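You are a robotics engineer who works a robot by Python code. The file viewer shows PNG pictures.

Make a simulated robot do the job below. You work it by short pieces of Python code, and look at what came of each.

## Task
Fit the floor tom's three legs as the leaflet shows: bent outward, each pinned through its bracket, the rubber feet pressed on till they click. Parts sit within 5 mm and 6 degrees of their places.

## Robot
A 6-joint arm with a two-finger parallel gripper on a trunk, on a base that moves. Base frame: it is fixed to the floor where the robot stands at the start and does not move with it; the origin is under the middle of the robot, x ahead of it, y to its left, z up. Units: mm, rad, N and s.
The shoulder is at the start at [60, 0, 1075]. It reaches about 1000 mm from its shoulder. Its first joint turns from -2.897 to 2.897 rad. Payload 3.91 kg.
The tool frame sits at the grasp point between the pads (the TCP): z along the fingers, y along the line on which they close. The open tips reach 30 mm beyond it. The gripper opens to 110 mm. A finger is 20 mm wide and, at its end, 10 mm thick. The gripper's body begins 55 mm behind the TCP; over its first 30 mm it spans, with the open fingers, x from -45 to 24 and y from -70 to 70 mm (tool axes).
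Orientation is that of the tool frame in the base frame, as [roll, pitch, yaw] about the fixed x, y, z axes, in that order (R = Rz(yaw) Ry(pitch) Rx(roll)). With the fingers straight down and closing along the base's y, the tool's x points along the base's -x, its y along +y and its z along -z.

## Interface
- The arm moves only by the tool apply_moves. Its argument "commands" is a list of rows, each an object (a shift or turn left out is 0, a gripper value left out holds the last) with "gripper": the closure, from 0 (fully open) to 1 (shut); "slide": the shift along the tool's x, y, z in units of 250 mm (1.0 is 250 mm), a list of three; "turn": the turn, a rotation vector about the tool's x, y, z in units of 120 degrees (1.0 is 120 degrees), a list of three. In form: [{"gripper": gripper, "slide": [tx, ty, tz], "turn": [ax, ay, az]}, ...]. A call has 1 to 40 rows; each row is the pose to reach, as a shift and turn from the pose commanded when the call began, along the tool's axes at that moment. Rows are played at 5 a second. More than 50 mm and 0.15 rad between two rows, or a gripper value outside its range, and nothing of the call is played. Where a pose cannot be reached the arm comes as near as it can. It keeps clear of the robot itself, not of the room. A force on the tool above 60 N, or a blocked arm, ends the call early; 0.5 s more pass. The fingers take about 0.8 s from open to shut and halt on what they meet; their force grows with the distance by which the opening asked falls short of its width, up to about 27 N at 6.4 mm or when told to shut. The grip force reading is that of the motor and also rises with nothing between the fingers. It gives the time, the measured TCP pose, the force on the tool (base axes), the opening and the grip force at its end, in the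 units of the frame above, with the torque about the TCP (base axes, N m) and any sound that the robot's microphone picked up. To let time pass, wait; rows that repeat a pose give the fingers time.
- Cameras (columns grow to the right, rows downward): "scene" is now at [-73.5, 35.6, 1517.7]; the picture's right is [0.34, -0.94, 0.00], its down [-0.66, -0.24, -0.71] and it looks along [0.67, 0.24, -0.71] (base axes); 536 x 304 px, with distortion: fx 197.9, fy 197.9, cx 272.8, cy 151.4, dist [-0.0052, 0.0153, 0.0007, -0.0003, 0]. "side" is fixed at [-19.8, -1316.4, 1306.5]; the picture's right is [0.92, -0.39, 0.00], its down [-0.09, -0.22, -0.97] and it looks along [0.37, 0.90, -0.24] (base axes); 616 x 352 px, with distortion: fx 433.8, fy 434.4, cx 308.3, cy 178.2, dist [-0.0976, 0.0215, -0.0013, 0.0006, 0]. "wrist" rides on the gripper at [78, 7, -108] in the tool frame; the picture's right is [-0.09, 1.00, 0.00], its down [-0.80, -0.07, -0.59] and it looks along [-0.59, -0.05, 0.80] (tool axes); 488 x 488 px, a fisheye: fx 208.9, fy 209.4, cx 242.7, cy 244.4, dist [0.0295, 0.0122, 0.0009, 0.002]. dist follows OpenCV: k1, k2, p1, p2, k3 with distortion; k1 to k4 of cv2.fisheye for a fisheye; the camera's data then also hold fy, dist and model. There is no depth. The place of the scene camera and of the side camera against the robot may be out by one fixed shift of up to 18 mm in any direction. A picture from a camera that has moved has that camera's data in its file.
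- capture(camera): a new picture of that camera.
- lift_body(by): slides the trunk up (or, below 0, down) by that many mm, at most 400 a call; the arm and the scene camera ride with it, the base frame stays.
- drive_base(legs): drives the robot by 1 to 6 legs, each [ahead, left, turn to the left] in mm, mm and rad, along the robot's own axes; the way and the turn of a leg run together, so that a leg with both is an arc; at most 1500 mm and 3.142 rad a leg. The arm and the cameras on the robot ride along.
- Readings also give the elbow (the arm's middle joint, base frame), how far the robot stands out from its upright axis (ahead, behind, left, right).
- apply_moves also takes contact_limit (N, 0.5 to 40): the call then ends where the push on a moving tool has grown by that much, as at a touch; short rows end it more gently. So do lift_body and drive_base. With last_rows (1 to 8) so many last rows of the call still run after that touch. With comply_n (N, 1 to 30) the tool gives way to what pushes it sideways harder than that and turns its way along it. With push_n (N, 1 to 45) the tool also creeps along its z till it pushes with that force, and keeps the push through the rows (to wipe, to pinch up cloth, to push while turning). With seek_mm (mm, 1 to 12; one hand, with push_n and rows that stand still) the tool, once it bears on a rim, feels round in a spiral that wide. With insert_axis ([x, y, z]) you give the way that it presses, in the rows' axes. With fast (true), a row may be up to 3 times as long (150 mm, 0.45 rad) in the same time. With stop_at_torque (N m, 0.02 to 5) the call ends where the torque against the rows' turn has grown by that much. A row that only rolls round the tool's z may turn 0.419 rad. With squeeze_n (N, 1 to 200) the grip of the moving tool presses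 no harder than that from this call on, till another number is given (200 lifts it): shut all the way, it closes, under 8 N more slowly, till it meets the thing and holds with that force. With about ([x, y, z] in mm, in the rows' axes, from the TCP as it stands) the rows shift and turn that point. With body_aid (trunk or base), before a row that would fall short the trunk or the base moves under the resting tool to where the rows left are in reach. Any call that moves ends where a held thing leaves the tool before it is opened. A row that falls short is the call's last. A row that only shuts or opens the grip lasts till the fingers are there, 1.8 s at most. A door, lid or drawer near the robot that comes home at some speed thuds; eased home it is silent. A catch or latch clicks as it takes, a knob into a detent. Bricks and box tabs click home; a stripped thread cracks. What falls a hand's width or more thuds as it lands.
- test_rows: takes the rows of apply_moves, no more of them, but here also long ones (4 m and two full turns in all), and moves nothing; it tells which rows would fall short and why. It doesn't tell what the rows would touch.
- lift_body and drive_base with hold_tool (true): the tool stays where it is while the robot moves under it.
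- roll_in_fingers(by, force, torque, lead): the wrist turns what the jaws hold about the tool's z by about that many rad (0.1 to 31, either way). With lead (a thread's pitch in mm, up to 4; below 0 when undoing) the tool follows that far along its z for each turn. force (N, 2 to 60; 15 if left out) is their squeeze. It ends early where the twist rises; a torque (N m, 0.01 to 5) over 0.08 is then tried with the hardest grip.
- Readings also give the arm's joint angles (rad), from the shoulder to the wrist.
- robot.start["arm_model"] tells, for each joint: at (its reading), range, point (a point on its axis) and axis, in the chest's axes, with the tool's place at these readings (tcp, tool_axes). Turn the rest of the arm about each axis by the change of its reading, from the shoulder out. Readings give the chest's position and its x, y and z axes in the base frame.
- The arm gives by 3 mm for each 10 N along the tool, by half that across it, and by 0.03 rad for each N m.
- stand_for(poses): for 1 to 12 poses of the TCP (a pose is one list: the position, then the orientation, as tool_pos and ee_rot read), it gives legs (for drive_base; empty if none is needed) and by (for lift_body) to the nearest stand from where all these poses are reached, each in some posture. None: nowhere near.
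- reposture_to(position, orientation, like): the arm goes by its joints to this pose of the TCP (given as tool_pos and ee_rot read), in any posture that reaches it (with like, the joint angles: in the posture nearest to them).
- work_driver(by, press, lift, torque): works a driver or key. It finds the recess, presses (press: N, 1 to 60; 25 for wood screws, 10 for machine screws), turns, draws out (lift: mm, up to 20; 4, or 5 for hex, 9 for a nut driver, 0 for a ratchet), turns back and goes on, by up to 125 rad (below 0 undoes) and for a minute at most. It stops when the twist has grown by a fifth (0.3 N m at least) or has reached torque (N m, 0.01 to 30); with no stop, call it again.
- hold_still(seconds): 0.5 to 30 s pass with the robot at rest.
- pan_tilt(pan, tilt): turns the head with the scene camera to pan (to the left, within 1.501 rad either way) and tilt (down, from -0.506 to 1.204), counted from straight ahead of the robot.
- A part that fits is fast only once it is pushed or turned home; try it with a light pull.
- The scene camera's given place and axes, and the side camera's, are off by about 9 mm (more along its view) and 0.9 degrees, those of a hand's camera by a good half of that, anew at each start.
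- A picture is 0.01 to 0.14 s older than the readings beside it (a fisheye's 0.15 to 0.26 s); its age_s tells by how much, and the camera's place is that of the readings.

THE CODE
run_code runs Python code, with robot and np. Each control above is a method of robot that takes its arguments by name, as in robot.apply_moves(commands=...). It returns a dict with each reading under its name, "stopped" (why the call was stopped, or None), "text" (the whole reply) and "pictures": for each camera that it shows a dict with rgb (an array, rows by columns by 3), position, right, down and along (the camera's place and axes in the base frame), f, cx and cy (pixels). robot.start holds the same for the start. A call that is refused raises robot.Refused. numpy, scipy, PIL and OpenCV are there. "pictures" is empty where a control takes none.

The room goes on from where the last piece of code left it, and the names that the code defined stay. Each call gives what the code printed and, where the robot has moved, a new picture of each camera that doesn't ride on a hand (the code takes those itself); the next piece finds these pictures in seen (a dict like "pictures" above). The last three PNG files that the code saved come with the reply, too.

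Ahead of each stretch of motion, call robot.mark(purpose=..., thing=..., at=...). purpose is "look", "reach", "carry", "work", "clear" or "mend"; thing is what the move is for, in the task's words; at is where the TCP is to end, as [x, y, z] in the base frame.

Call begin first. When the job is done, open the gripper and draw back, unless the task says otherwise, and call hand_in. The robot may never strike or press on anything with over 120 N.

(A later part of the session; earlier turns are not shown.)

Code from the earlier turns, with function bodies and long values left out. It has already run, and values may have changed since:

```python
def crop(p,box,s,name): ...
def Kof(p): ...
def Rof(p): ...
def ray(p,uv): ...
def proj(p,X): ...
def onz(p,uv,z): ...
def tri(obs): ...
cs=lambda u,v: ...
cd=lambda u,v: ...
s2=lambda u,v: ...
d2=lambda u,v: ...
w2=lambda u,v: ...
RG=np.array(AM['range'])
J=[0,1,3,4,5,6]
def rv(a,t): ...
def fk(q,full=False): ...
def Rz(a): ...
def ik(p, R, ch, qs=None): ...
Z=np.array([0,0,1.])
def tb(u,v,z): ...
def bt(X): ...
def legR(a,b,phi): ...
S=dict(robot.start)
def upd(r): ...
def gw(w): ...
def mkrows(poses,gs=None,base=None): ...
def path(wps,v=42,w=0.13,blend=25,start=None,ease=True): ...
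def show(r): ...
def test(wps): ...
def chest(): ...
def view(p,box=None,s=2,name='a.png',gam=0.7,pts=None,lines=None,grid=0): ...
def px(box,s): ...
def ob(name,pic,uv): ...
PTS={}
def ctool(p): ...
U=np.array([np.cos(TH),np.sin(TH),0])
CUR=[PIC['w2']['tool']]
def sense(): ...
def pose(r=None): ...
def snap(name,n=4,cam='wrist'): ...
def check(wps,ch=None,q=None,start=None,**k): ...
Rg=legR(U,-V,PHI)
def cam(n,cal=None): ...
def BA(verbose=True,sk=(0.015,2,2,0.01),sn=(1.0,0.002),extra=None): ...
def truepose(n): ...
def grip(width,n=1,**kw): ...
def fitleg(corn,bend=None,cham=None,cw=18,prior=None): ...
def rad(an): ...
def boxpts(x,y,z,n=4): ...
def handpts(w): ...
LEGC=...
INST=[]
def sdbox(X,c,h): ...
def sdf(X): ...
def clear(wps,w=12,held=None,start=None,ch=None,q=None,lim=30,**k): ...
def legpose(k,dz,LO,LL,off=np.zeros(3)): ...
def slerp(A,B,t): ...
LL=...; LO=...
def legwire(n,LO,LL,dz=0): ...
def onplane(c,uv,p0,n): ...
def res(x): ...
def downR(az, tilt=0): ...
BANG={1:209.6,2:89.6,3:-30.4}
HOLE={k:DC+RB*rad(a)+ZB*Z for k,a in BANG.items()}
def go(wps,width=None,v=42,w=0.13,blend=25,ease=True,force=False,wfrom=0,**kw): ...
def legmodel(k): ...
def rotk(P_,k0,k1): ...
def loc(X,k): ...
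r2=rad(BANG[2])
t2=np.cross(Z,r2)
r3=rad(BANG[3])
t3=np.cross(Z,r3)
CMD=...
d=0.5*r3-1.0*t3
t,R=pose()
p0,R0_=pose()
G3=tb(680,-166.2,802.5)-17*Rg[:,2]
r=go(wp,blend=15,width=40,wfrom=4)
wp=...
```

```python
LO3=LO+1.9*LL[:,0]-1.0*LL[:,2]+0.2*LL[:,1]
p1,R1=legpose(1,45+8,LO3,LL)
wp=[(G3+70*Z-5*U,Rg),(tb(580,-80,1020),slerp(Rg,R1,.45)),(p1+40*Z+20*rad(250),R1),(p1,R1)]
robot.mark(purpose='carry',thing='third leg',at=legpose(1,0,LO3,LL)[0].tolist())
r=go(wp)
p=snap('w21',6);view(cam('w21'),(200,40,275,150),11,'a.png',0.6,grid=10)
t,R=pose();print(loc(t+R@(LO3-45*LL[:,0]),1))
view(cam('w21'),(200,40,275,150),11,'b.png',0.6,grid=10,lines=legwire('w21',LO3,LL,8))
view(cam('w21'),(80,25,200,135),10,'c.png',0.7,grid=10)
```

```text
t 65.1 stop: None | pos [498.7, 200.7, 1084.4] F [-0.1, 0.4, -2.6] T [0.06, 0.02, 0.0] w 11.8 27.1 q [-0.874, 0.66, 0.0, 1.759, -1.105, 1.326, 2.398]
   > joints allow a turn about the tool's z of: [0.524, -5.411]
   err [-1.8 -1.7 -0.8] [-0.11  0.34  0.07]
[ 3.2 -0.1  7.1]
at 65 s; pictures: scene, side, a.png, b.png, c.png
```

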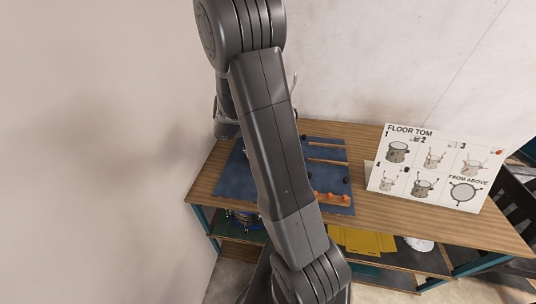

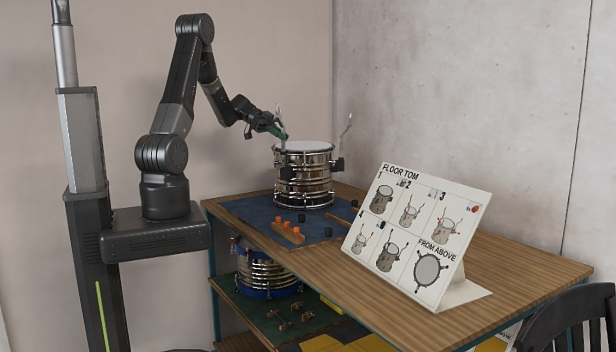

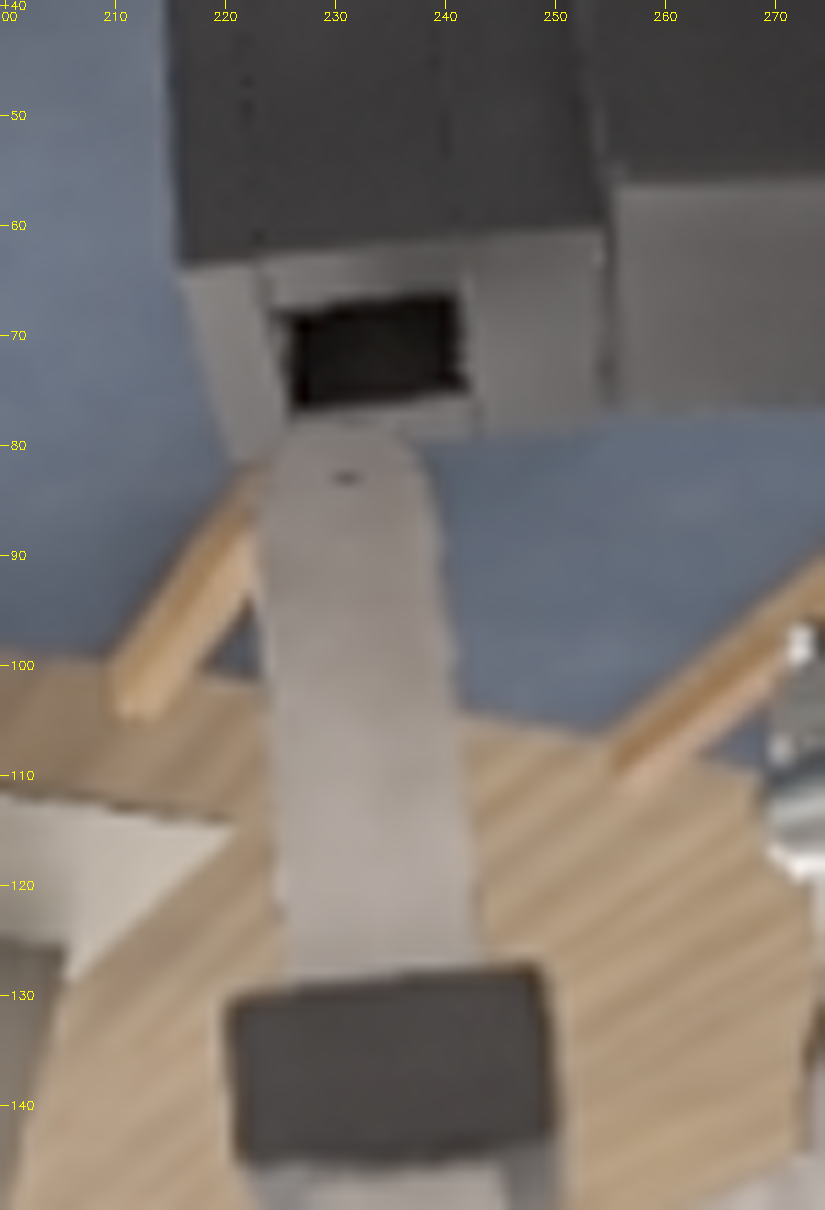

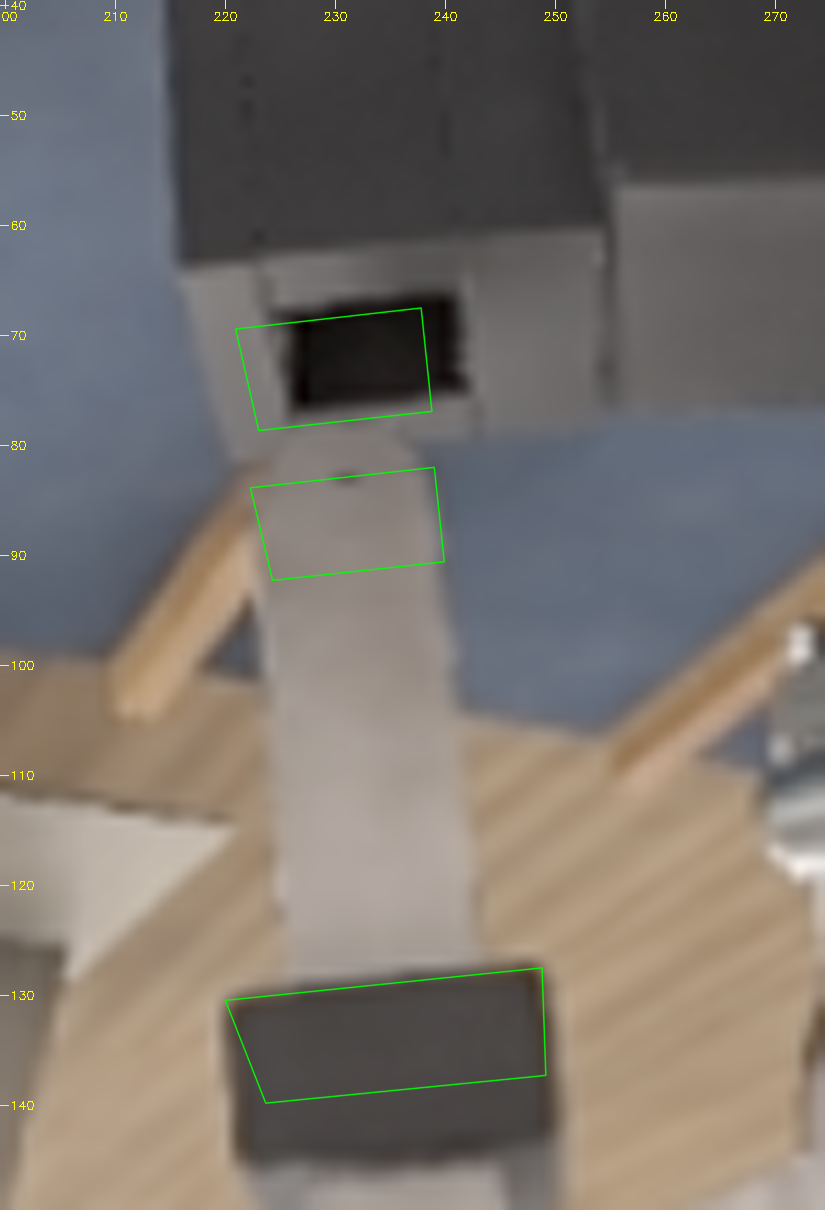

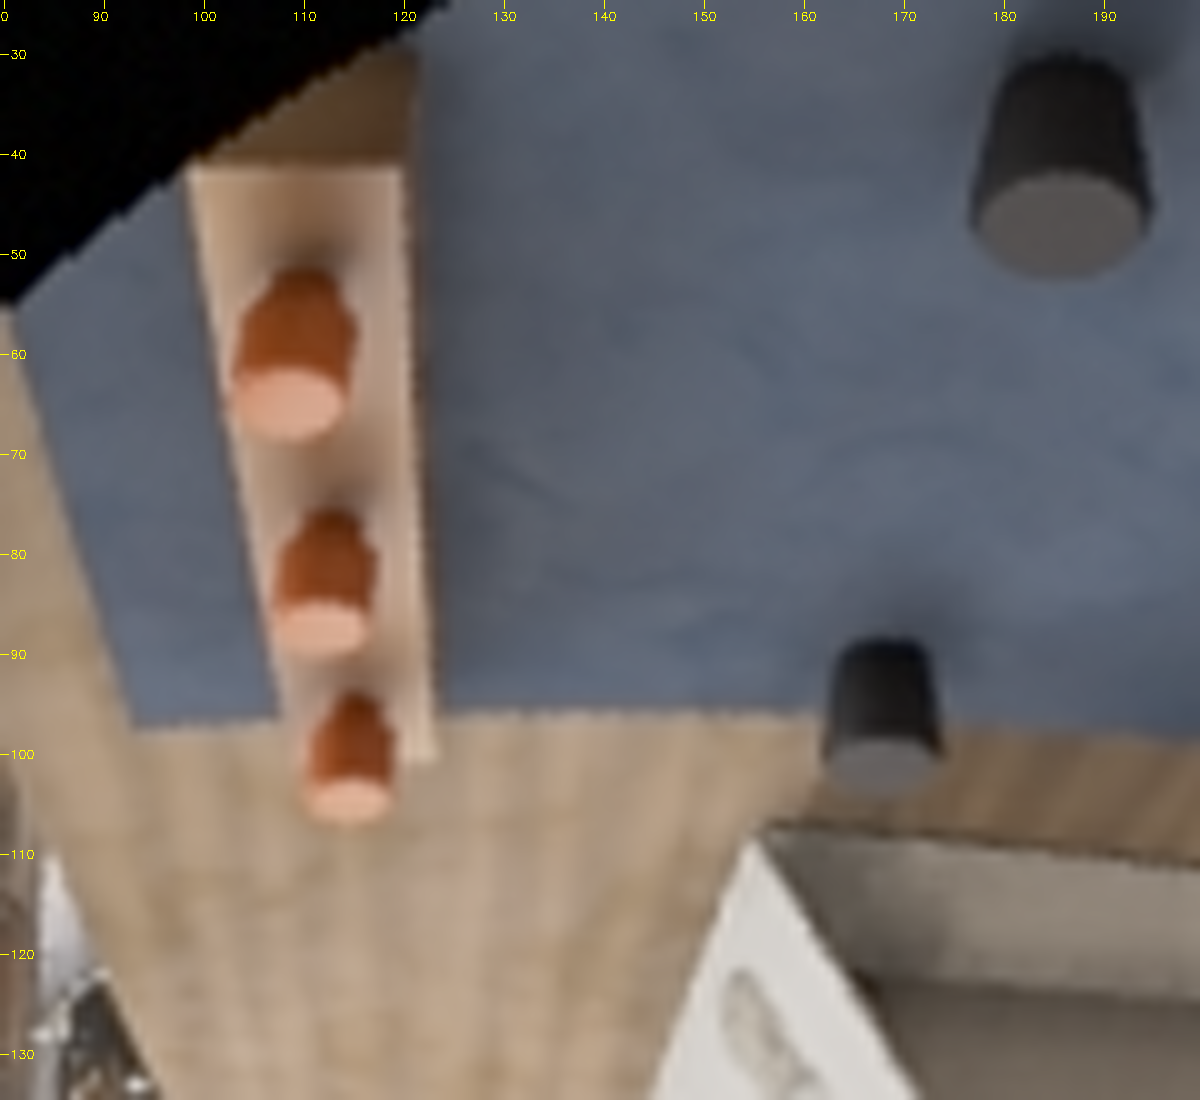

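```python
r1=rad(BANG[1]);t1=np.cross(Z,r1);p0,R0_=pose();d=-2.4*r1-0.7*t1
r=go([(p0+d-4*Z,R0_),(p0+d-56*Z,R0_)],v=6,blend=0,contact_limit=9)
p=snap('w22');view(cam('w22'),(180,50,300,170),7,'a.png',0.6,grid=10);t,R=pose();print(loc(t+R@LO3,1))
view(cam('w22'),(90,55,150,135),14,'b.png',0.7,grid=10)
```

```text
t 68.4 stop: stopped in row 12: the force on the tool changed by as much as was asked; the commanded pose now lies on the row's line, as far along as the tool got | pos [500.2, 202.1, 1031.5] F [-0.1, -1.1, -0.9] T [-0.11, -0.04, -0.03] w 11.8 26.7 q [-0.871, 0.763, 0.0, 1.782, -1.145, 1.276, 2.52]
   > joints allow a turn about the tool's z of: [0.349, -5.411]
   > stopped in row 12: the force on the tool changed by as much as was asked; the commanded pose now lies on the row's line, as far along as the tool got
   err [0.3 0.3 3.9] [-0.26 -0.43 -0.03]
[-0.1 -0.1  0.1]
at 68 s; pictures: scene, side, a.png, b.png
```

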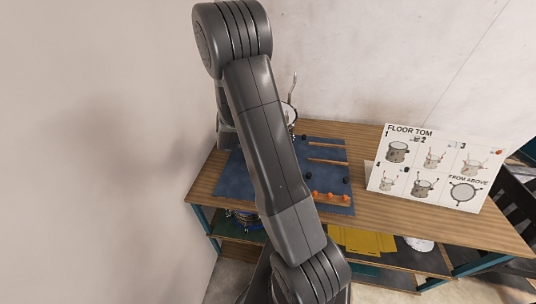

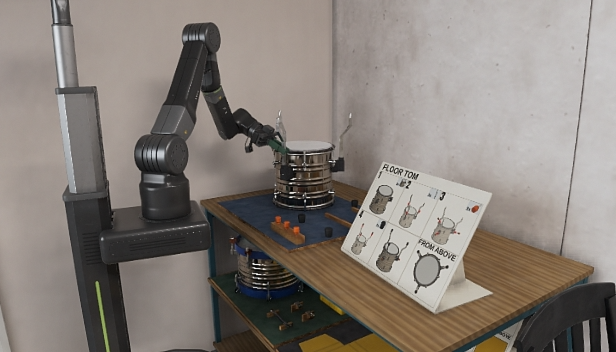

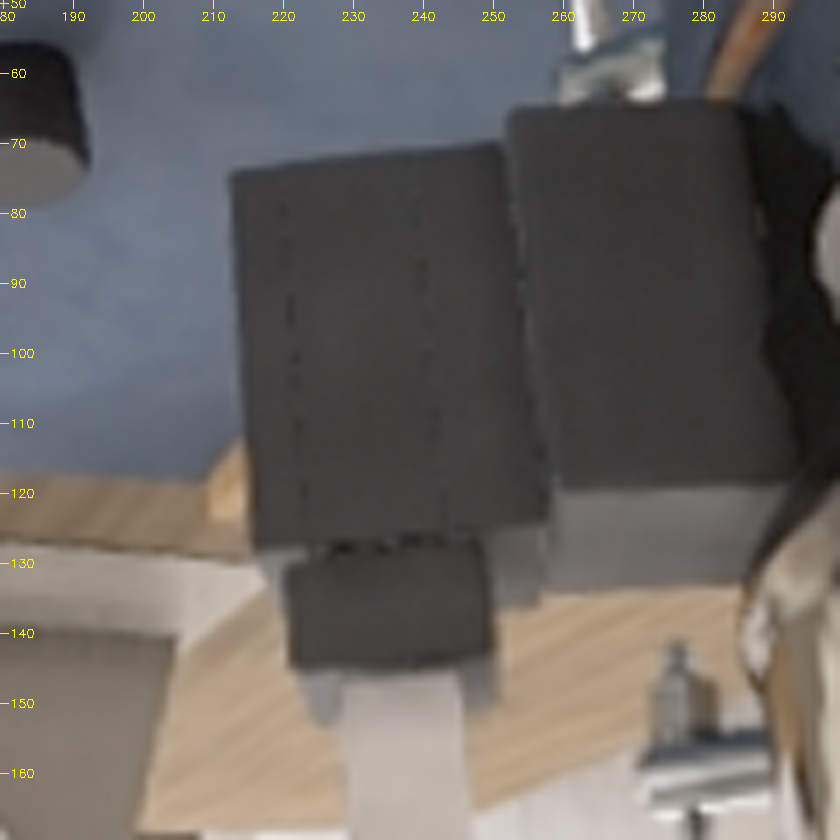

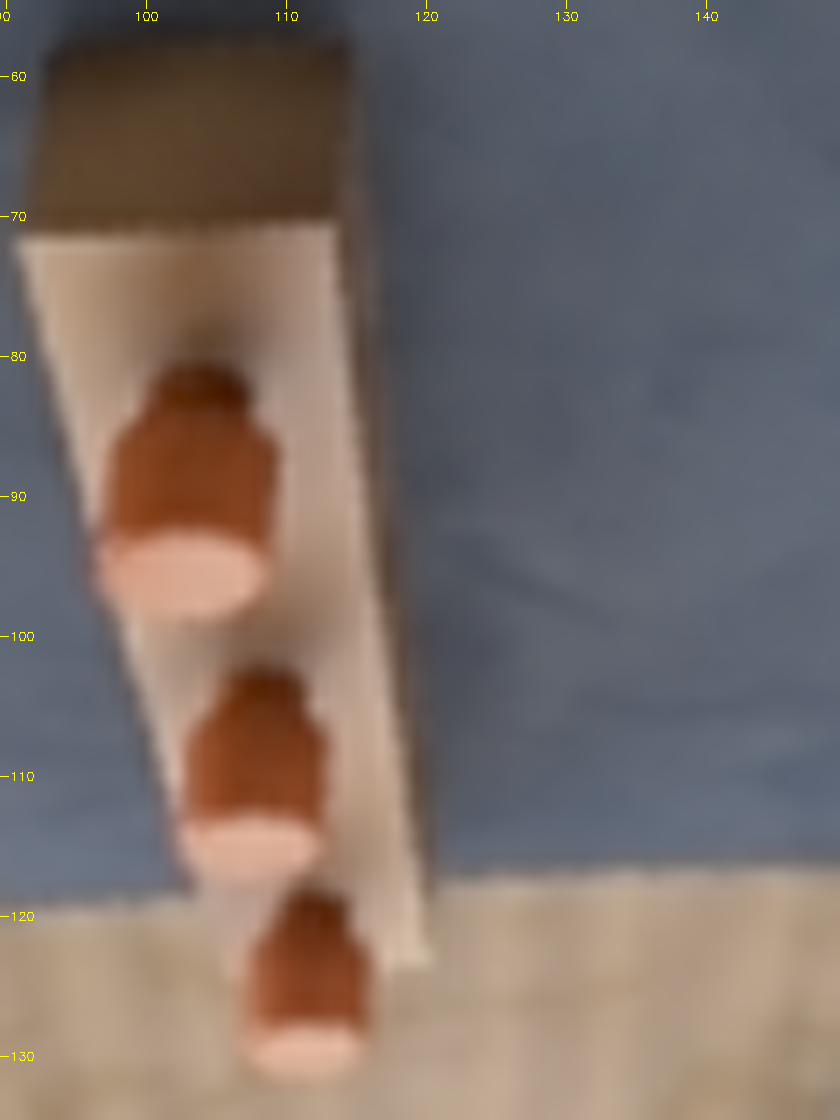

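```python
f=px((90,55),14)
for n,uv in dict(pin1=(184,575),pin2=(251,849),pin3=(305,1053),hold_nl=(16,240),hold_fl=(335,222),hold_fr=(430,966)).items(): ob(n,'w22',f(*uv))
ob('o1b','w22',px((180,50),7)(250,549))
f2=px((0,0),2.2);ob('tab_nl','w11',f2(231,260));ob('mat_nl','w11',f2(274,345))
f24=px((0,0),2.4);ob('tab_nl','w8',f24(951,376));ob('mat_nl','w8',f24(880,350));ob('mat_nr','w8',f24(344,106));ob('leaf_b','w8',f24(217,389))
BA(False)
c=cam('w22');P1=PTS['pin1'];d=P1-c['position'];d[2]=0;d/=np.linalg.norm(d);e=np.cross(Z,d)
for uv in [(98,575),(271,575),(110,455),(280,455),(148,395),(253,395)]: print(((onplane(c,f(*uv),P1,d)-P1)@np.array([e,Z]).T).round(1))
print([bt(PTS[n]).round(1) for n in('pin1','pin2','pin3','hold_fl','tab_nl')])
def pinR(p,side,phi):
    # p: pin direction; side: unit vector (perp. to p) on the camera's side; phi>0 leans the hand away from the camera side
    t=np.radians(phi);z=np.cos(t)*p+np.sin(t)*side;x=np.cos(t)*side-np.sin(t)*p
    return np.array([x,np.cross(z,x),z]).T
def iks(p,R,ch=None):
    ch=chest() if ch is None else ch;out=[];w=p-205*R[:,2];a=-np.arctan2(w[1],w[0]-60)
    for q5 in (-1.5,0,1.5):
        for q6 in (-1,1):
            q,m=ik(p,R,ch,[a,0.8,0,1.5,q5,q6,0])
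            if m>-9:
                q=(q+np.pi)%(2*np.pi)-np.pi;m=min(min(q[j]-RG[j,0],RG[j,1]-q[j]) for j in J)
                if not any(np.abs(q-o[0]).max()<.05 for o in out): out.append((q.round(2),round(float(m),2)))
    return out
PH={k:HOLE[k]+11.8*rad(BANG[k])-22.2*Z for k in BANG}
for nm,side,phi in (('up',Z,0),('left',-t1,0),('right',t1,0),('right-15',t1,-15),('left-15',-t1,-15),('down-20',-Z,-20)):
    R=pinR(-r1,side,phi);print(nm,iks(PH[1]+56*r1-23*R[:,2],R))
for az in (15,25,35):
    R=pinR(-Z,rad(az),90);print('pick3',az,iks(PTS['pin3']-7*Z-20*R[:,2],R))
p=snap('d3',6,'side');view(p,(215,75,305,165),12,'a.png',0.55,grid=10)
```

```text
cost 39.06450961112943 n 165
w [-1.602 -0.594  0.518 -0.002 -0.003  0.01 ] [0.57  0.488 0.908 0.004 0.004 0.002] k [ 0.01   0.105  1.619 -0.003] [0.003 1.017 0.881 0.002]
{'w0': array([ 0.084,  0.144,  0.063,  0.   , -0.   ,  0.   ]), 'w1': array([ 0.4  ,  1.22 , -0.19 , -0.   ,  0.001,  0.   ]), 'w11': array([-0.503,  0.563,  0.324,  0.001,  0.001, -0.001]), 'w2': array([ 1.306,  1.099, -1.492,  0.003, -0.001, -0.   ]), 'w22': array([ 0.45 , -0.352,  0.372,  0.001, -0.001,  0.001]), 'w3': array([-1.207, -0.503,  0.045, -0.001, -0.   , -0.   ]), 'w4': array([ 0.065, -1.536,  0.65 , -0.   ,  0.   ,  0.   ]), 'w5': array([-0.292,  0.155,  0.093, -0.   ,  0.   ,  0.002]), 'w6': array([-0.128, -0.225, -0.444,  0.   , -0.   , -0.   ]), 'w7': array([-0.268, -0.257,  0.287, -0.   ,  0.   ,  0.   ]), 'w8': array([ 0.102, -0.339,  0.172, -0.001, -0.001, -0.001])}
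[-8.4  0.3]
[ 8.8 -0.3]
[ -8.5 -14. ]
[  8.7 -14.9]
[ -5.3 -21.5]
[  5.3 -22.2]
[array([416.7, -56. , 829.4]), array([ 416.8, -115.5,  829.4]), array([ 416.8, -175.3,  829.4]), array([432.1, -30.9, 806.3]), array([327.4, 489.4, 768.1])]
up [(array([-0.28,  1.3 ,  0.  ,  2.35, -0.46, -2.03,  2.93]), -0.02), (array([ 0.18,  1.24,  0.  ,  2.13,  2.26,  1.71, -0.17]), 0.29)]
left [(array([-0.28,  1.3 ,  0.  ,  2.35, -0.46, -2.03,  1.36]), -0.02), (array([ 0.18,  1.24,  0.  ,  2.13,  2.26,  1.71, -1.74]), 0.29)]
right [(array([-0.28,  1.3 ,  0.  ,  2.35, -0.46, -2.03, -1.78]), -0.02), (array([0.18, 1.24, 0.  , 2.13, 2.26, 1.71, 1.4 ]), 0.3)]
right-15 [(array([ 0.01,  1.21,  0.  ,  2.29, -0.99, -1.78, -1.88]), 0.23), (array([0.24, 1.16, 0.  , 1.99, 1.95, 1.57, 1.57]), 0.44)]
left-15 [(array([-0.61,  1.34,  0.  ,  2.29,  0.21, -2.05,  1.67]), -0.04), (array([ 0.03,  1.32,  0.  ,  2.24,  2.65,  1.95, -1.76]), 0.06)]
down-20 [(array([-0.29,  1.51,  0.  ,  2.2 , -0.59, -2.42, -0.33]), -0.41), (array([0.13, 1.46, 0.  , 1.96, 2.23, 2.1 , 2.91]), -0.09)]
pick3 15 [(array([ 0.77,  1.53,  0.  ,  2.12, -1.24, -1.75,  2.66]), 0.26), (array([ 0.9 ,  1.48,  0.  ,  1.79,  1.8 ,  1.6 , -0.13]), 0.41)]
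pick3 25 [(array([ 0.85,  1.49,  0.  ,  2.04, -1.47, -1.61,  2.76]), 0.24), (array([ 0.89,  1.44,  0.  ,  1.71,  1.64,  1.57, -0.01]), 0.44)]
pick3 35 [(array([ 0.89,  1.46,  0.  ,  1.95, -1.67, -1.54,  2.88]), 0.12), (array([0.86, 1.41, 0.  , 1.62, 1.5 , 1.58, 0.11]), 0.43)]
at 68 s; pictures: a.png
```

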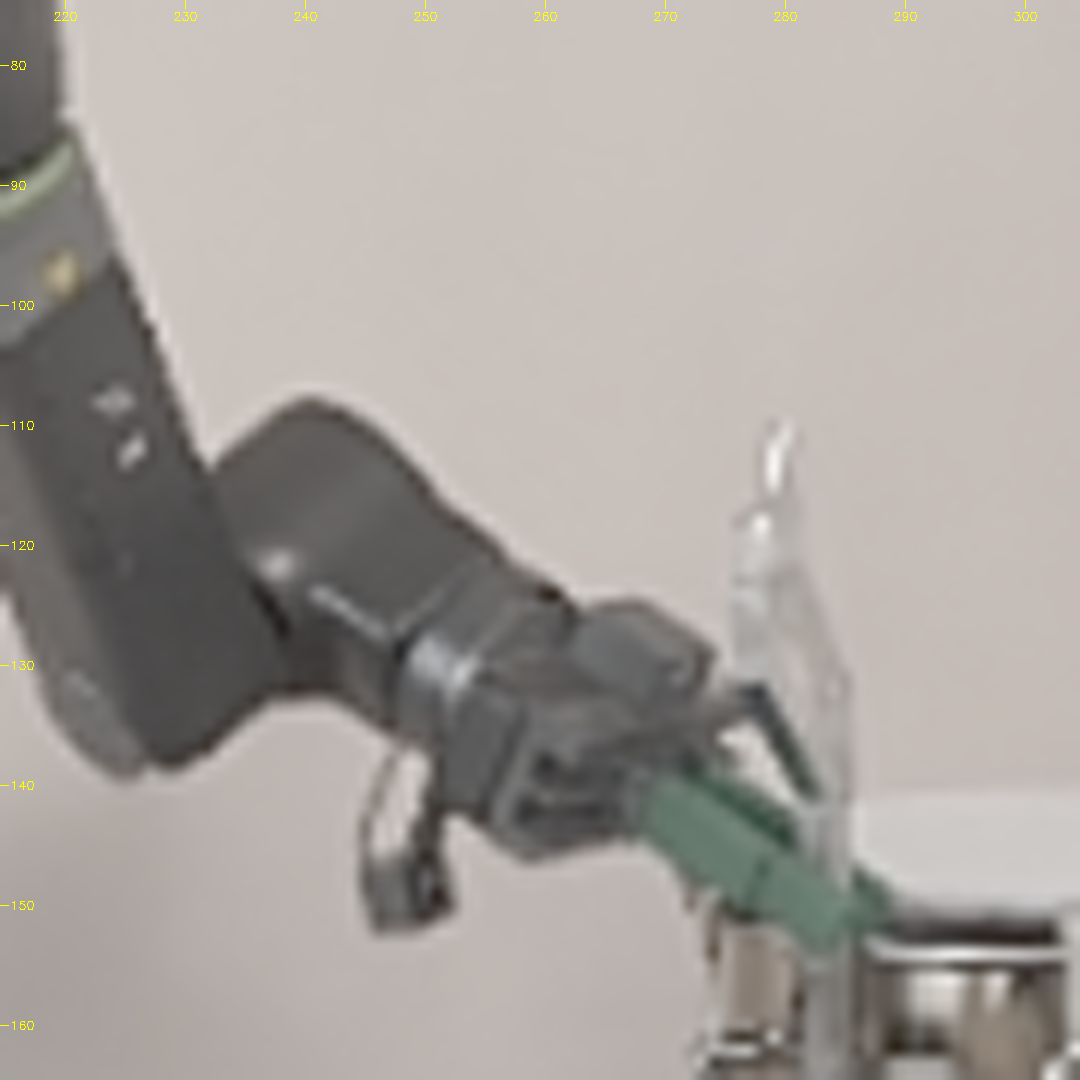

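```python
def handpts(w):
    d={'fing':np.vstack([boxpts((-10,10),sorted((s*w/2,s*(w/2+10))),(2,30),3) for s in(1,-1)]+[boxpts((-10,10),sorted((s*w/2,s*(w/2+15))),(-55,2),4) for s in(1,-1)]),
       'body':np.vstack([boxpts((-24,24),(-70,70),(-105,-55),4),boxpts((-45,-20),(-30,30),(-95,-55),3)]),
       'cam':np.array([(x,y,z) for x,z in((97,-129),(86,-103),(66,-116),(84,-146)) for y in(-12,7,26)],float)}
    a=np.linspace(0,2*np.pi,12,endpoint=False)
    d['wrist']=np.vstack([np.c_[r*np.cos(a),r*np.sin(a),z+0*a] for r,z in[(38,-115),(38,-140),(42,-170),(45,-205),(32,-240)]])
    return d
def clear(wps,w=12,held=None,start=None,ch=None,q=None,lim=30,quiet=False,**k):
    H=handpts(w);best={};q=np.array(S['joint angles']) if q is None else q;ch=chest() if ch is None else ch;mm=9;dm=0
    if held is not None: H['held']=held
    ps=path(wps,start=start,**k)
    for i,(p,R) in enumerate(ps):
        W={n:(p+X@R.T,0) for n,X in H.items()}
        q2,m=ik(p,R,ch,q);mm=min(mm,m);dm=max(dm,np.abs(q2-q).max());q=q2;o=fk(q,True);pts=o[2]@Rz(ch[3]).T+ch[:3];ax=Rz(ch[3])@o[3][3]
        we=pts[3]+ax*((pts[4]-pts[3])@ax)
        W['forearm']=(np.vstack([np.linspace(pts[3],we,10),np.linspace(we,pts[4],3)]),45);W['elbow']=(np.vstack([np.linspace(pts[1],pts[2],10),np.linspace(pts[2],pts[3],4)]),62)
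        for n,(X,rr) in W.items():
            for o,d in sdf(X).items():
                if d.min()-rr<best.get((n,o),(lim,))[0]: best[(n,o)]=(round(float(d.min()-rr),1),i)
    print('rows',len(ps),'margin',round(mm,2),'step',round(dm,2),'q',q.round(2),best);return q
INST[:]=[1,2,3]
r2=rad(BANG[2]);t2=np.cross(Z,r2)
def sidev(t,psi): return np.cos(np.radians(psi))*t-np.sin(np.radians(psi))*Z
for phi in (60,70,80):
    for psi in (0,15,30):
        R=pinR(-r3,sidev(t3,psi),phi);print('B3',phi,psi,iks(PH[3]+55*r3-20*R[:,2],R))
for psi in (0,20,35):
    R=pinR(-r2,sidev(-t2,psi),90);print('B2',psi,iks(PH[2]+45*r2-20*R[:,2],R))
for phi in (60,75):
    for psi in (0,25):
        R=pinR(-r1,sidev(-t1,psi),phi);print('B1',phi,psi,iks(PH[1]+55*r1-20*R[:,2],R))
```

```text
B3 60 0 []
B3 60 15 []
B3 60 30 []
B3 70 0 [(array([ 0.02,  1.7 ,  0.  ,  0.29, -1.57, -1.58, -0.42]), 0.26), (array([0.02, 1.61, 0.  , 0.13, 1.57, 1.58, 2.97]), 0.03)]
B3 70 15 [(array([ 0.03,  1.6 ,  0.  ,  0.36, -1.81, -1.51, -0.29]), 0.32), (array([-0.01,  1.52,  0.  ,  0.18,  1.33,  1.53,  3.11]), -0.11)]
B3 70 30 [(array([ 0.02,  1.55,  0.  ,  0.3 , -2.06, -1.49, -0.09]), 0.27), (array([-0.06,  1.47,  0.  ,  0.15,  1.08,  1.53, -2.99]), 0.01)]
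B3 80 0 [(array([ 0.  ,  1.55,  0.  ,  0.65, -1.46, -1.43, -0.64]), 0.51), (array([0.02, 1.49, 0.  , 0.41, 1.62, 1.41, 2.81]), 0.19)]
B3 80 15 [(array([ 0.02,  1.45,  0.  ,  0.7 , -1.7 , -1.3 , -0.49]), 0.61), (array([-0.01,  1.4 ,  0.  ,  0.45,  1.37,  1.32,  2.96]), 0.04)]
B3 80 30 [(array([ 0.01,  1.39,  0.  ,  0.66, -1.99, -1.22, -0.26]), 0.62), (array([-0.07,  1.34,  0.  ,  0.43,  1.09,  1.28, -3.11]), -0.11)]
B2 0 [(array([-1.04,  1.21,  0.  ,  1.19,  1.02, -1.13,  0.96]), 0.84), (array([-0.9 ,  1.25,  0.  ,  1.43, -2.36,  1.24, -1.89]), 0.51)]
B2 20 [(array([-0.99,  1.07,  0.  ,  1.19,  1.37, -0.78,  0.63]), 0.99), (array([-0.9 ,  1.11,  0.  ,  1.47, -2.15,  0.85, -2.07]), 0.72)]
B2 35 [(array([-0.9 ,  1.  ,  0.  ,  1.14,  1.85, -0.61,  0.14]), 1.01), (array([-0.9 ,  1.04,  0.  ,  1.44, -1.79,  0.6 , -2.4 ]), 0.6)]
B1 60 0 [(array([ 0.23,  1.17,  0.  ,  1.83, -1.96, -1.62,  1.7 ]), 0.38), (array([ 0.13,  1.13,  0.  ,  1.52,  1.31,  1.71, -1.1 ]), 0.3)]
B1 60 25 [(array([ 0.2 ,  0.96,  0.  ,  1.93, -1.98, -1.29,  1.59]), 0.72), (array([ 0.09,  0.92,  0.  ,  1.63,  1.19,  1.37, -1.2 ]), 0.63)]
B1 75 0 [(array([ 0.19,  1.2 ,  0.  ,  1.65, -2.17, -1.74,  1.81]), 0.27), (array([ 0.06,  1.16,  0.  ,  1.37,  1.16,  1.84, -1.02]), 0.17)]
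B1 75 25 [(array([ 0.17,  0.98,  0.  ,  1.75, -2.25, -1.39,  1.8 ]), 0.61), (array([ 0.01,  0.95,  0.  ,  1.49,  0.99,  1.5 , -1.05]), 0.51)]
at 68 s; pictures: none, as the robot has not moved
```

```python
p0,R0_=pose();P1=PTS['pin1']
Rp1=downR(150);Gp1=P1+(30-15)*Z
wpA=[(p0-50*t1+8*Z,R0_),(tb(440,100,1000),slerp(R0_,Rp1,.4)),(Gp1+80*Z,Rp1),(Gp1+35*Z,Rp1)]
q=clear(wpA,w=22,blend=15)
for roll in (0,30,60,90):
    side=np.cos(np.radians(roll))*(-t1)+np.sin(np.radians(roll))*Z
    Ri=pinR(-r1,side,0);Pi=PH[1]+(15+48+18)*r1
    wpB=[(Gp1+50*Z,Rp1),((Gp1+Pi)/2+45*Z,rv(U,0.25)@slerp(Rp1,Ri,.45)),(Pi,Ri)]
    clear(wpB,w=18,start=(Gp1,Rp1),q=q);test(wpA+wpB)
```

```text
rows 14 margin 0.48 step 0.41 q [-0.22  0.72  0.    1.99 -0.    0.44  0.58] {('fing', 'drum'): (3.1, 0), ('fing', 'leg1'): (2.7, 0), ('body', 'drum'): (16.1, 0)}
rows 16 margin 0.29 step 0.25 q [ 0.19  1.24  0.    2.13  2.25  1.71 -1.75] {('fing', 'holder'): (18.3, 0)}
every row is in reach
rows 18 margin 0.29 step 0.21 q [ 0.19  1.24  0.    2.13  2.25  1.71 -1.22] {('fing', 'holder'): (17.7, 0)}
every row is in reach
rows 20 margin 0.29 step 0.2 q [ 0.19  1.24  0.    2.13  2.25  1.71 -0.7 ] {('fing', 'holder'): (17.8, 0)}
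every row is in reach
rows 22 margin 0.29 step 0.19 q [ 0.19  1.24  0.    2.13  2.25  1.71 -0.18] {('fing', 'holder'): (18.2, 0)}
every row is in reach
at 68 s; pictures: scene, side
```

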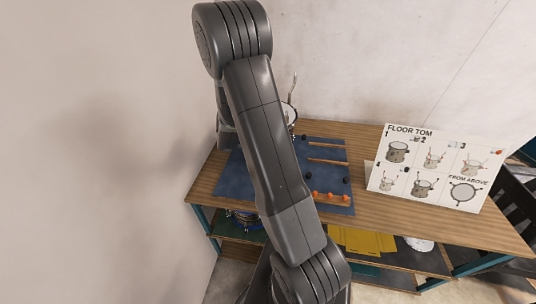

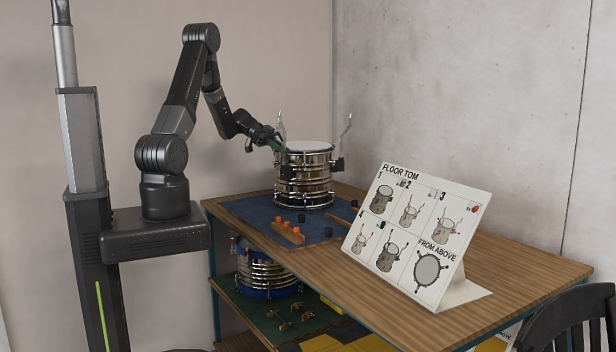

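```python
robot.mark(purpose='clear',thing='third leg',at=(p0-50*t1+8*Z).tolist())
grip(22)
p0,R0_=pose();Rp1=downR(125)
wpA=[(p0-50*t1+8*Z,R0_),(tb(440,100,1000),slerp(R0_,Rp1,.45)),(Gp1+90*Z,Rp1),(Gp1+35*Z,Rp1)]
robot.mark(purpose='reach',thing='first pin',at=Gp1.tolist())
r=go(wpA,blend=15,width=38,wfrom=4)
def circ(c,r,n=Z,m=32):
    a=np.linspace(0,2*np.pi,m);e=np.cross(n,[0.3,0.5,0.81]);e/=np.linalg.norm(e);g=np.cross(n,e);return c+r*(np.outer(np.cos(a),e)+np.outer(np.sin(a),g))
p=snap('w23');view(cam('w23'),s=2.2,pts=list(PTS.values()));view(cam('w23'),(200,170,290,280),10,'b.png',grid=10,lines=[circ(P1,8.8)])
```

```text
t 69.8 stop: None | pos [499.6, 203.1, 1031.7] F [0.2, 0.8, 0.5] T [0.01, 0.0, 0.0] w 21.9 0.1 q [-0.871, 0.764, 0.0, 1.784, -1.147, 1.276, 2.52]
   > mean force: [0.03, -0.21, 0.09]
   > joints allow a turn about the tool's z of: [0.349, -5.411]
t 73.3 stop: None | pos [420.1, 15.7, 877.9] F [0.0, 0.1, -0.4] T [-0.01, 0.0, -0.01] w 37.7 0.0 q [-0.222, 0.721, 0.0, 1.981, 0.017, 0.436, 0.995]
   > joints allow a turn about the tool's z of: [1.92, -4.014]
   err [ 0.   1.2 -0.4] [ 0.43 -0.09  0.08]
at 73 s; pictures: scene, side, a.png, b.png
```

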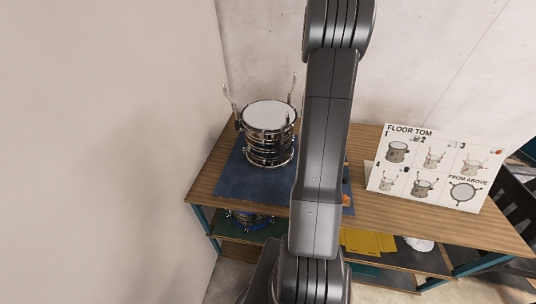

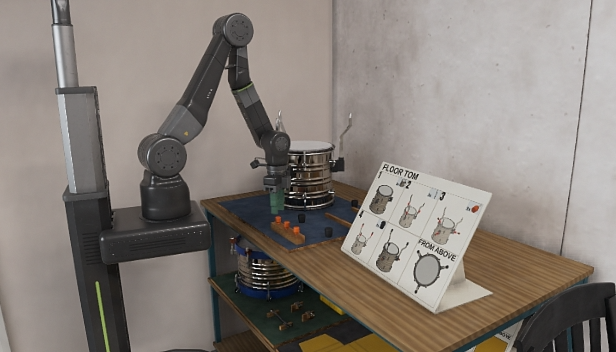

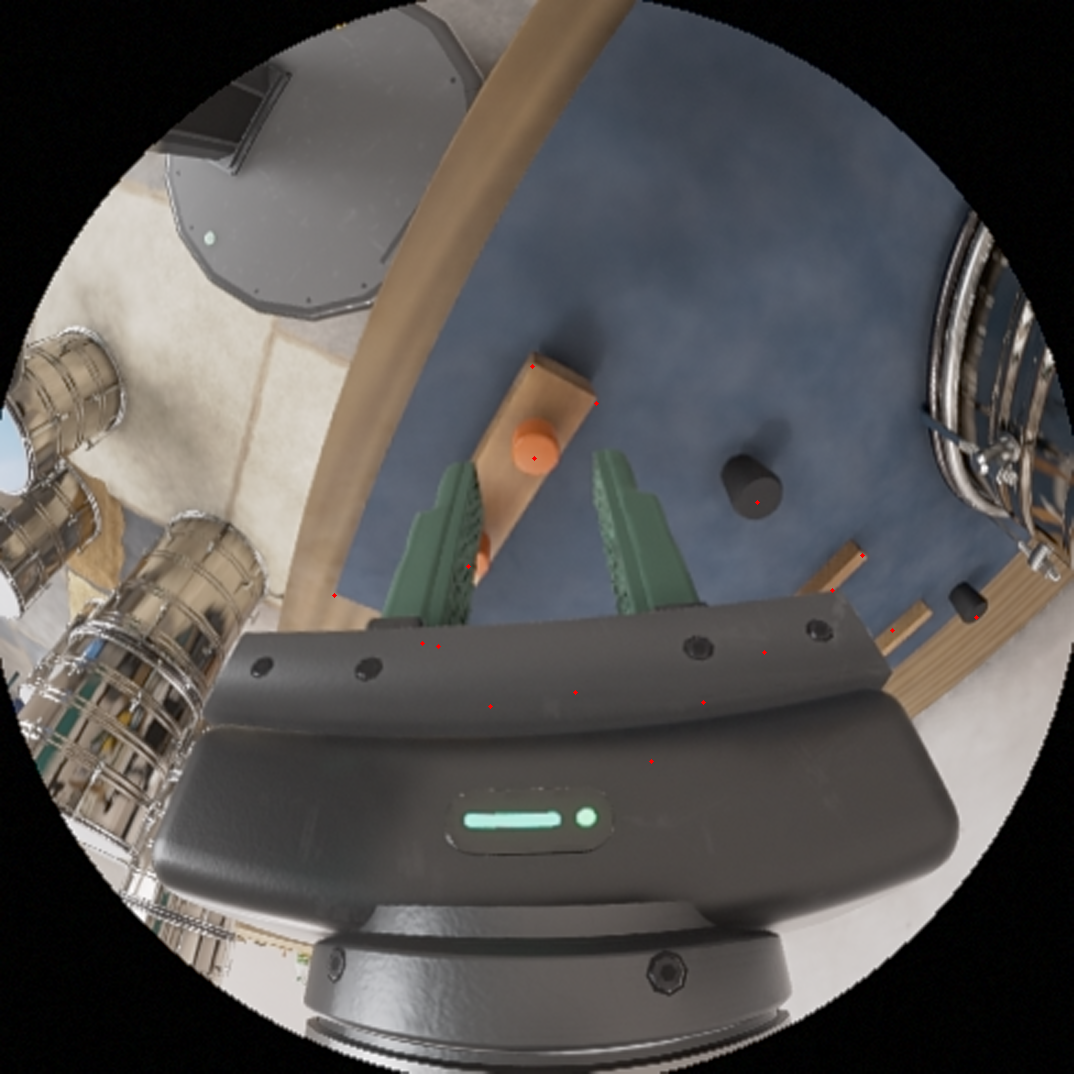

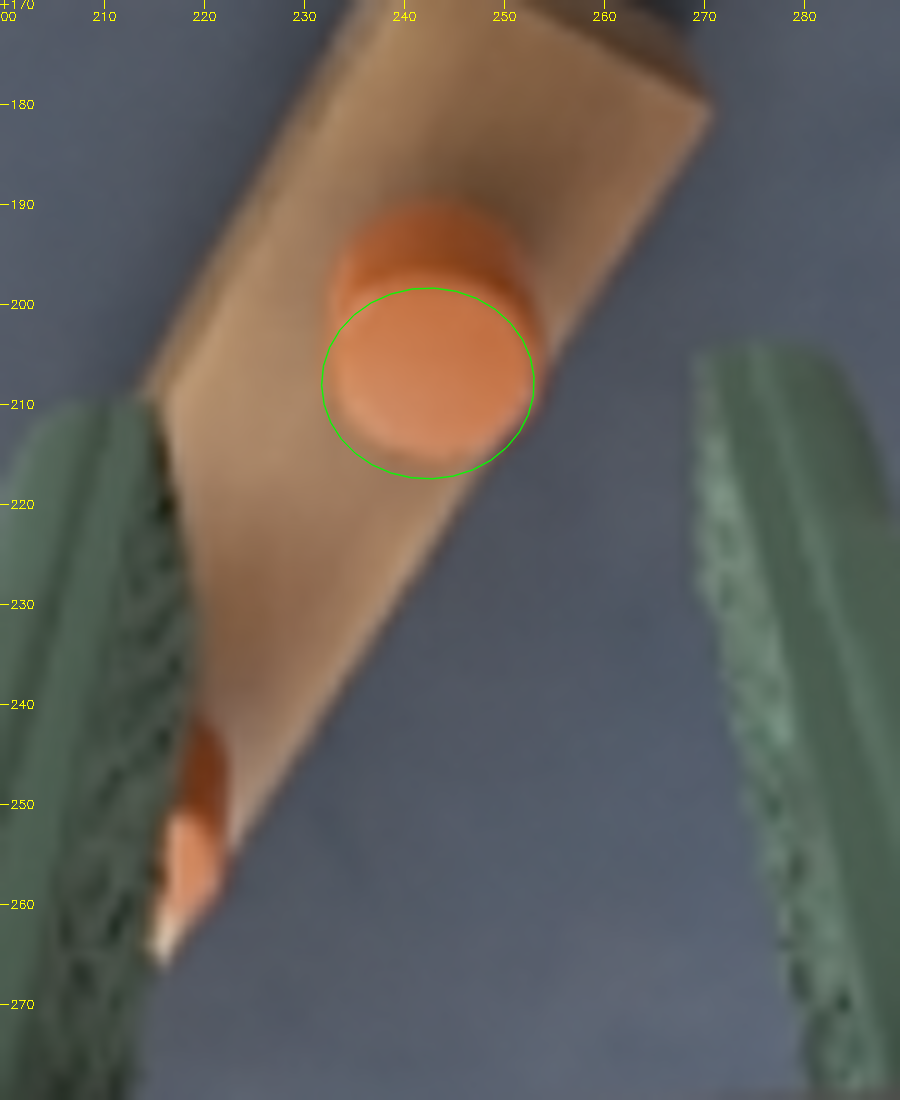

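```python
P1m=onz(cam('w23'),px((200,170),10)(437,365),P1[2]);print(P1m-P1)
Gp1=P1m+(30-16.5)*Z
go([(Gp1,Rp1)],v=20);grip(0)
p=snap('w24');view(cam('w24'),(210,180,280,260),12,'a.png',grid=10)
robot.mark(purpose='carry',thing='first pin',at=(PH[1]+36*r1).tolist())
p0,R0_=pose()
r=go([(p0+42*Z,R0_)],v=9,contact_limit=15)
p=snap('w25');view(cam('w25'),(210,180,280,260),12,'b.png',grid=10)
p=snap('d4',8,'side');view(p,(255,175,315,245),14,'c.png',0.7,grid=10)
```

```text
[-0.554  1.923  0.   ]
t 74.4 stop: None | pos [418.9, 17.2, 842.8] F [0.3, 0.4, 0.2] T [-0.01, 0.03, -0.03] w 37.7 0.1 q [-0.23, 0.824, 0.0, 1.979, -0.007, 0.344, 1.026]
   > joints allow a turn about the tool's z of: [1.92, -4.014]
   err [-0.8 -1.1  0.1] [-0.17  0.2  -0.03]
t 75.2 stop: None | pos [418.8, 17.2, 842.5] F [-0.1, 0.1, 0.4] T [0.01, -0.02, 0.0] w 16.2 27.1 q [-0.23, 0.824, 0.0, 1.979, -0.007, 0.344, 1.026]
   > mean force: [0.02, -0.36, -0.21]
   > joints allow a turn about the tool's z of: [1.92, -4.014]
t 77.4 stop: None | pos [419.1, 18.0, 884.6] F [-0.4, 0.4, -0.5] T [-0.01, 0.03, -0.02] w 16.2 26.9 q [-0.23, 0.705, 0.0, 1.979, -0.005, 0.463, 1.025]
   > joints allow a turn about the tool's z of: [1.92, -4.014]
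   err [1.8 1.2 1.4] [-0.07  0.02  0.2 ]
at 77 s; pictures: scene, side, a.png, b.png, c.png
```

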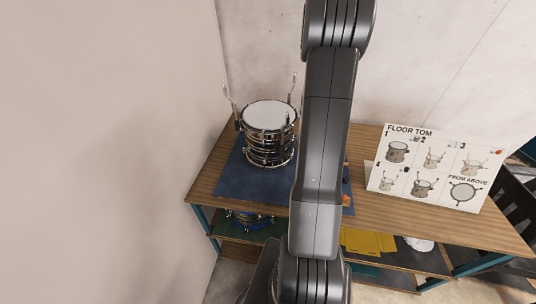

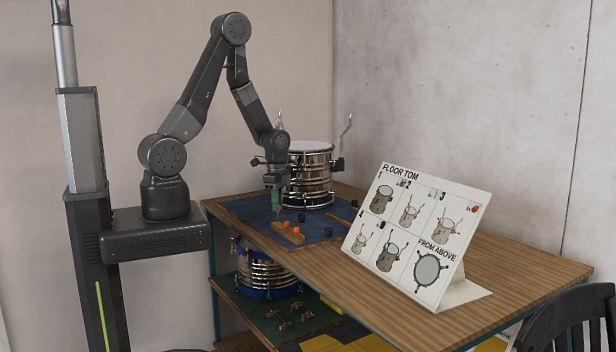

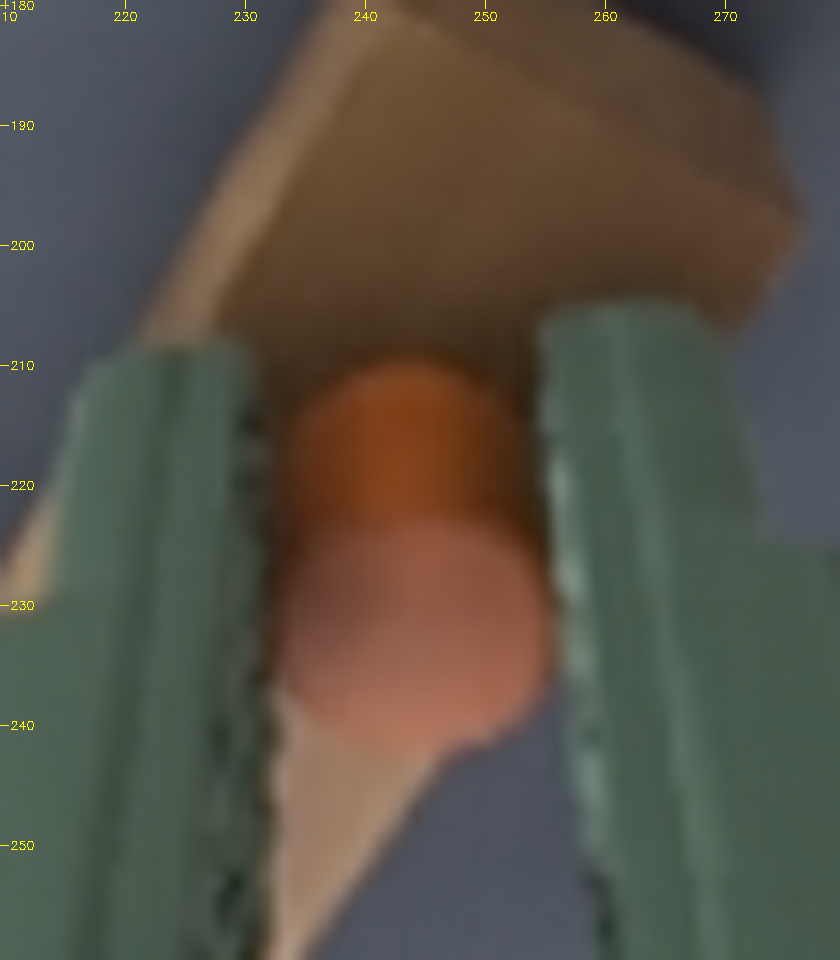

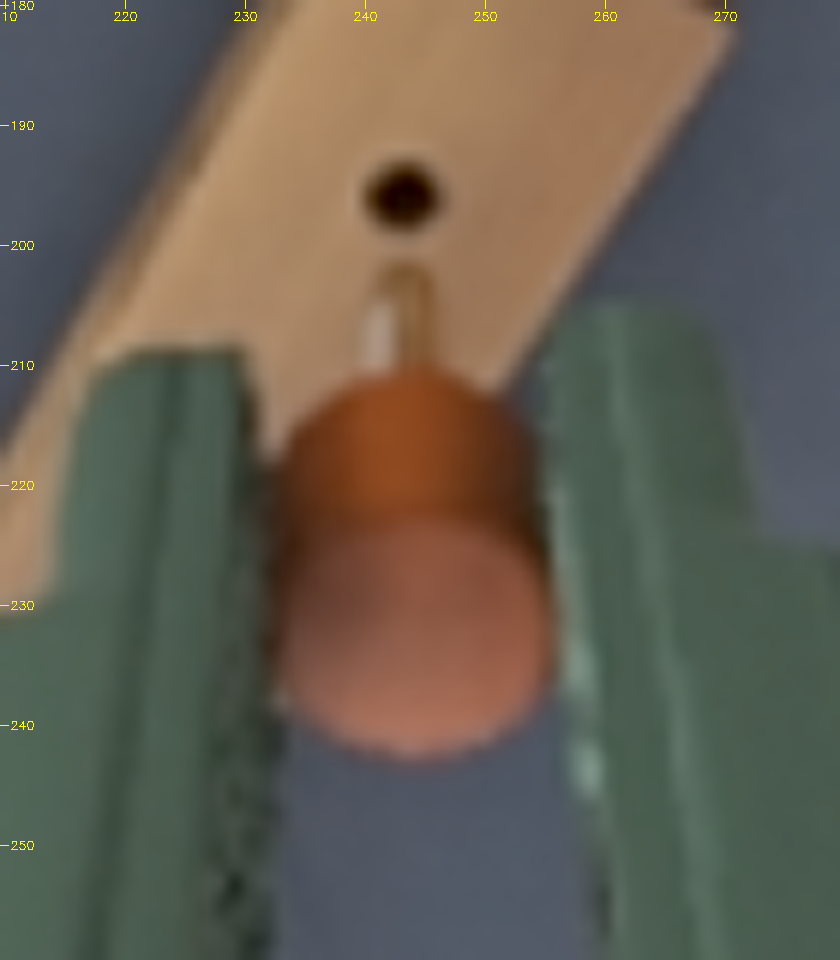

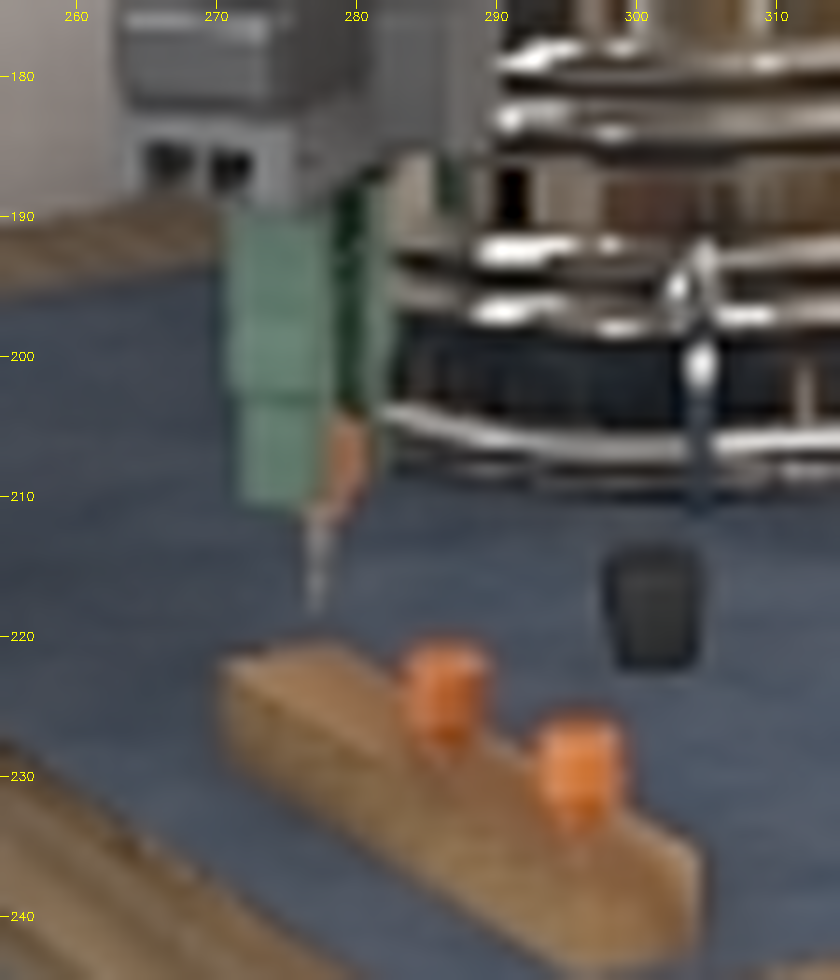

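```python
f=px((210,180),12);cT=cam('wT')
print('top',onz(cT,f(417,640),13.5),'hole',onz(cT,f(402,196),13.5+22.5+42),'tip',onplane(cT,f(405,262),np.array([0.5+1.2,0,0]),np.array([1.,0,0])))
AX0=onz(cT,f(402,196),78);AX0[2]=36
Ri=pinR(-r1,-t1,0);Pi=PH[1]+42*r1-Ri@AX0
p0,R0_=pose()
wpB=[((p0+Pi)/2+25*Z,rv(U,0.25)@slerp(R0_,Ri,.45)),(Pi,Ri)]
clear(wpB,w=17,held=np.array([[0,0,60.]]),w_=None) if False else clear(wpB,w=17,held=np.array([[0,0,60.]]))
r=go(wpB)
p=snap('w26',8);view(cam('w26'),s=2.2);view(cam('w26'),(205,160,280,250),12,'b.png',0.5,grid=10,lines=[circ(PH[1],4.5,r1)])
p=snap('d5',8,'side');view(p,(245,145,305,205),14,'c.png',0.6,grid=10)
```

```text
top [-2.204  0.059 13.5  ] hole [-2.24  -0.655 78.   ] tip [ 1.7   -0.106 56.681]
rows 15 margin 0.29 step 0.3 q [ 0.17  1.23  0.    2.13  2.28  1.72 -1.74] {('held', 'holder'): (18.5, 0), ('held', 'B1'): (16.5, 14), ('held', 'leg1'): (22.0, 14)}
t 81.0 stop: None | pos [435.7, 137.3, 933.9] F [0.3, 1.1, 0.2] T [-0.01, 0.0, -0.04] w 16.2 27.6 q [0.168, 1.237, 0.0, 2.135, 2.281, 1.721, -1.745]
   > joints allow a turn about the tool's z of: [4.712, -1.222]
   err [-0.4 -1.9 -1.6] [-0.08  0.1  -0.53]
at 81 s; pictures: scene, side, a.png, b.png, c.png
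```

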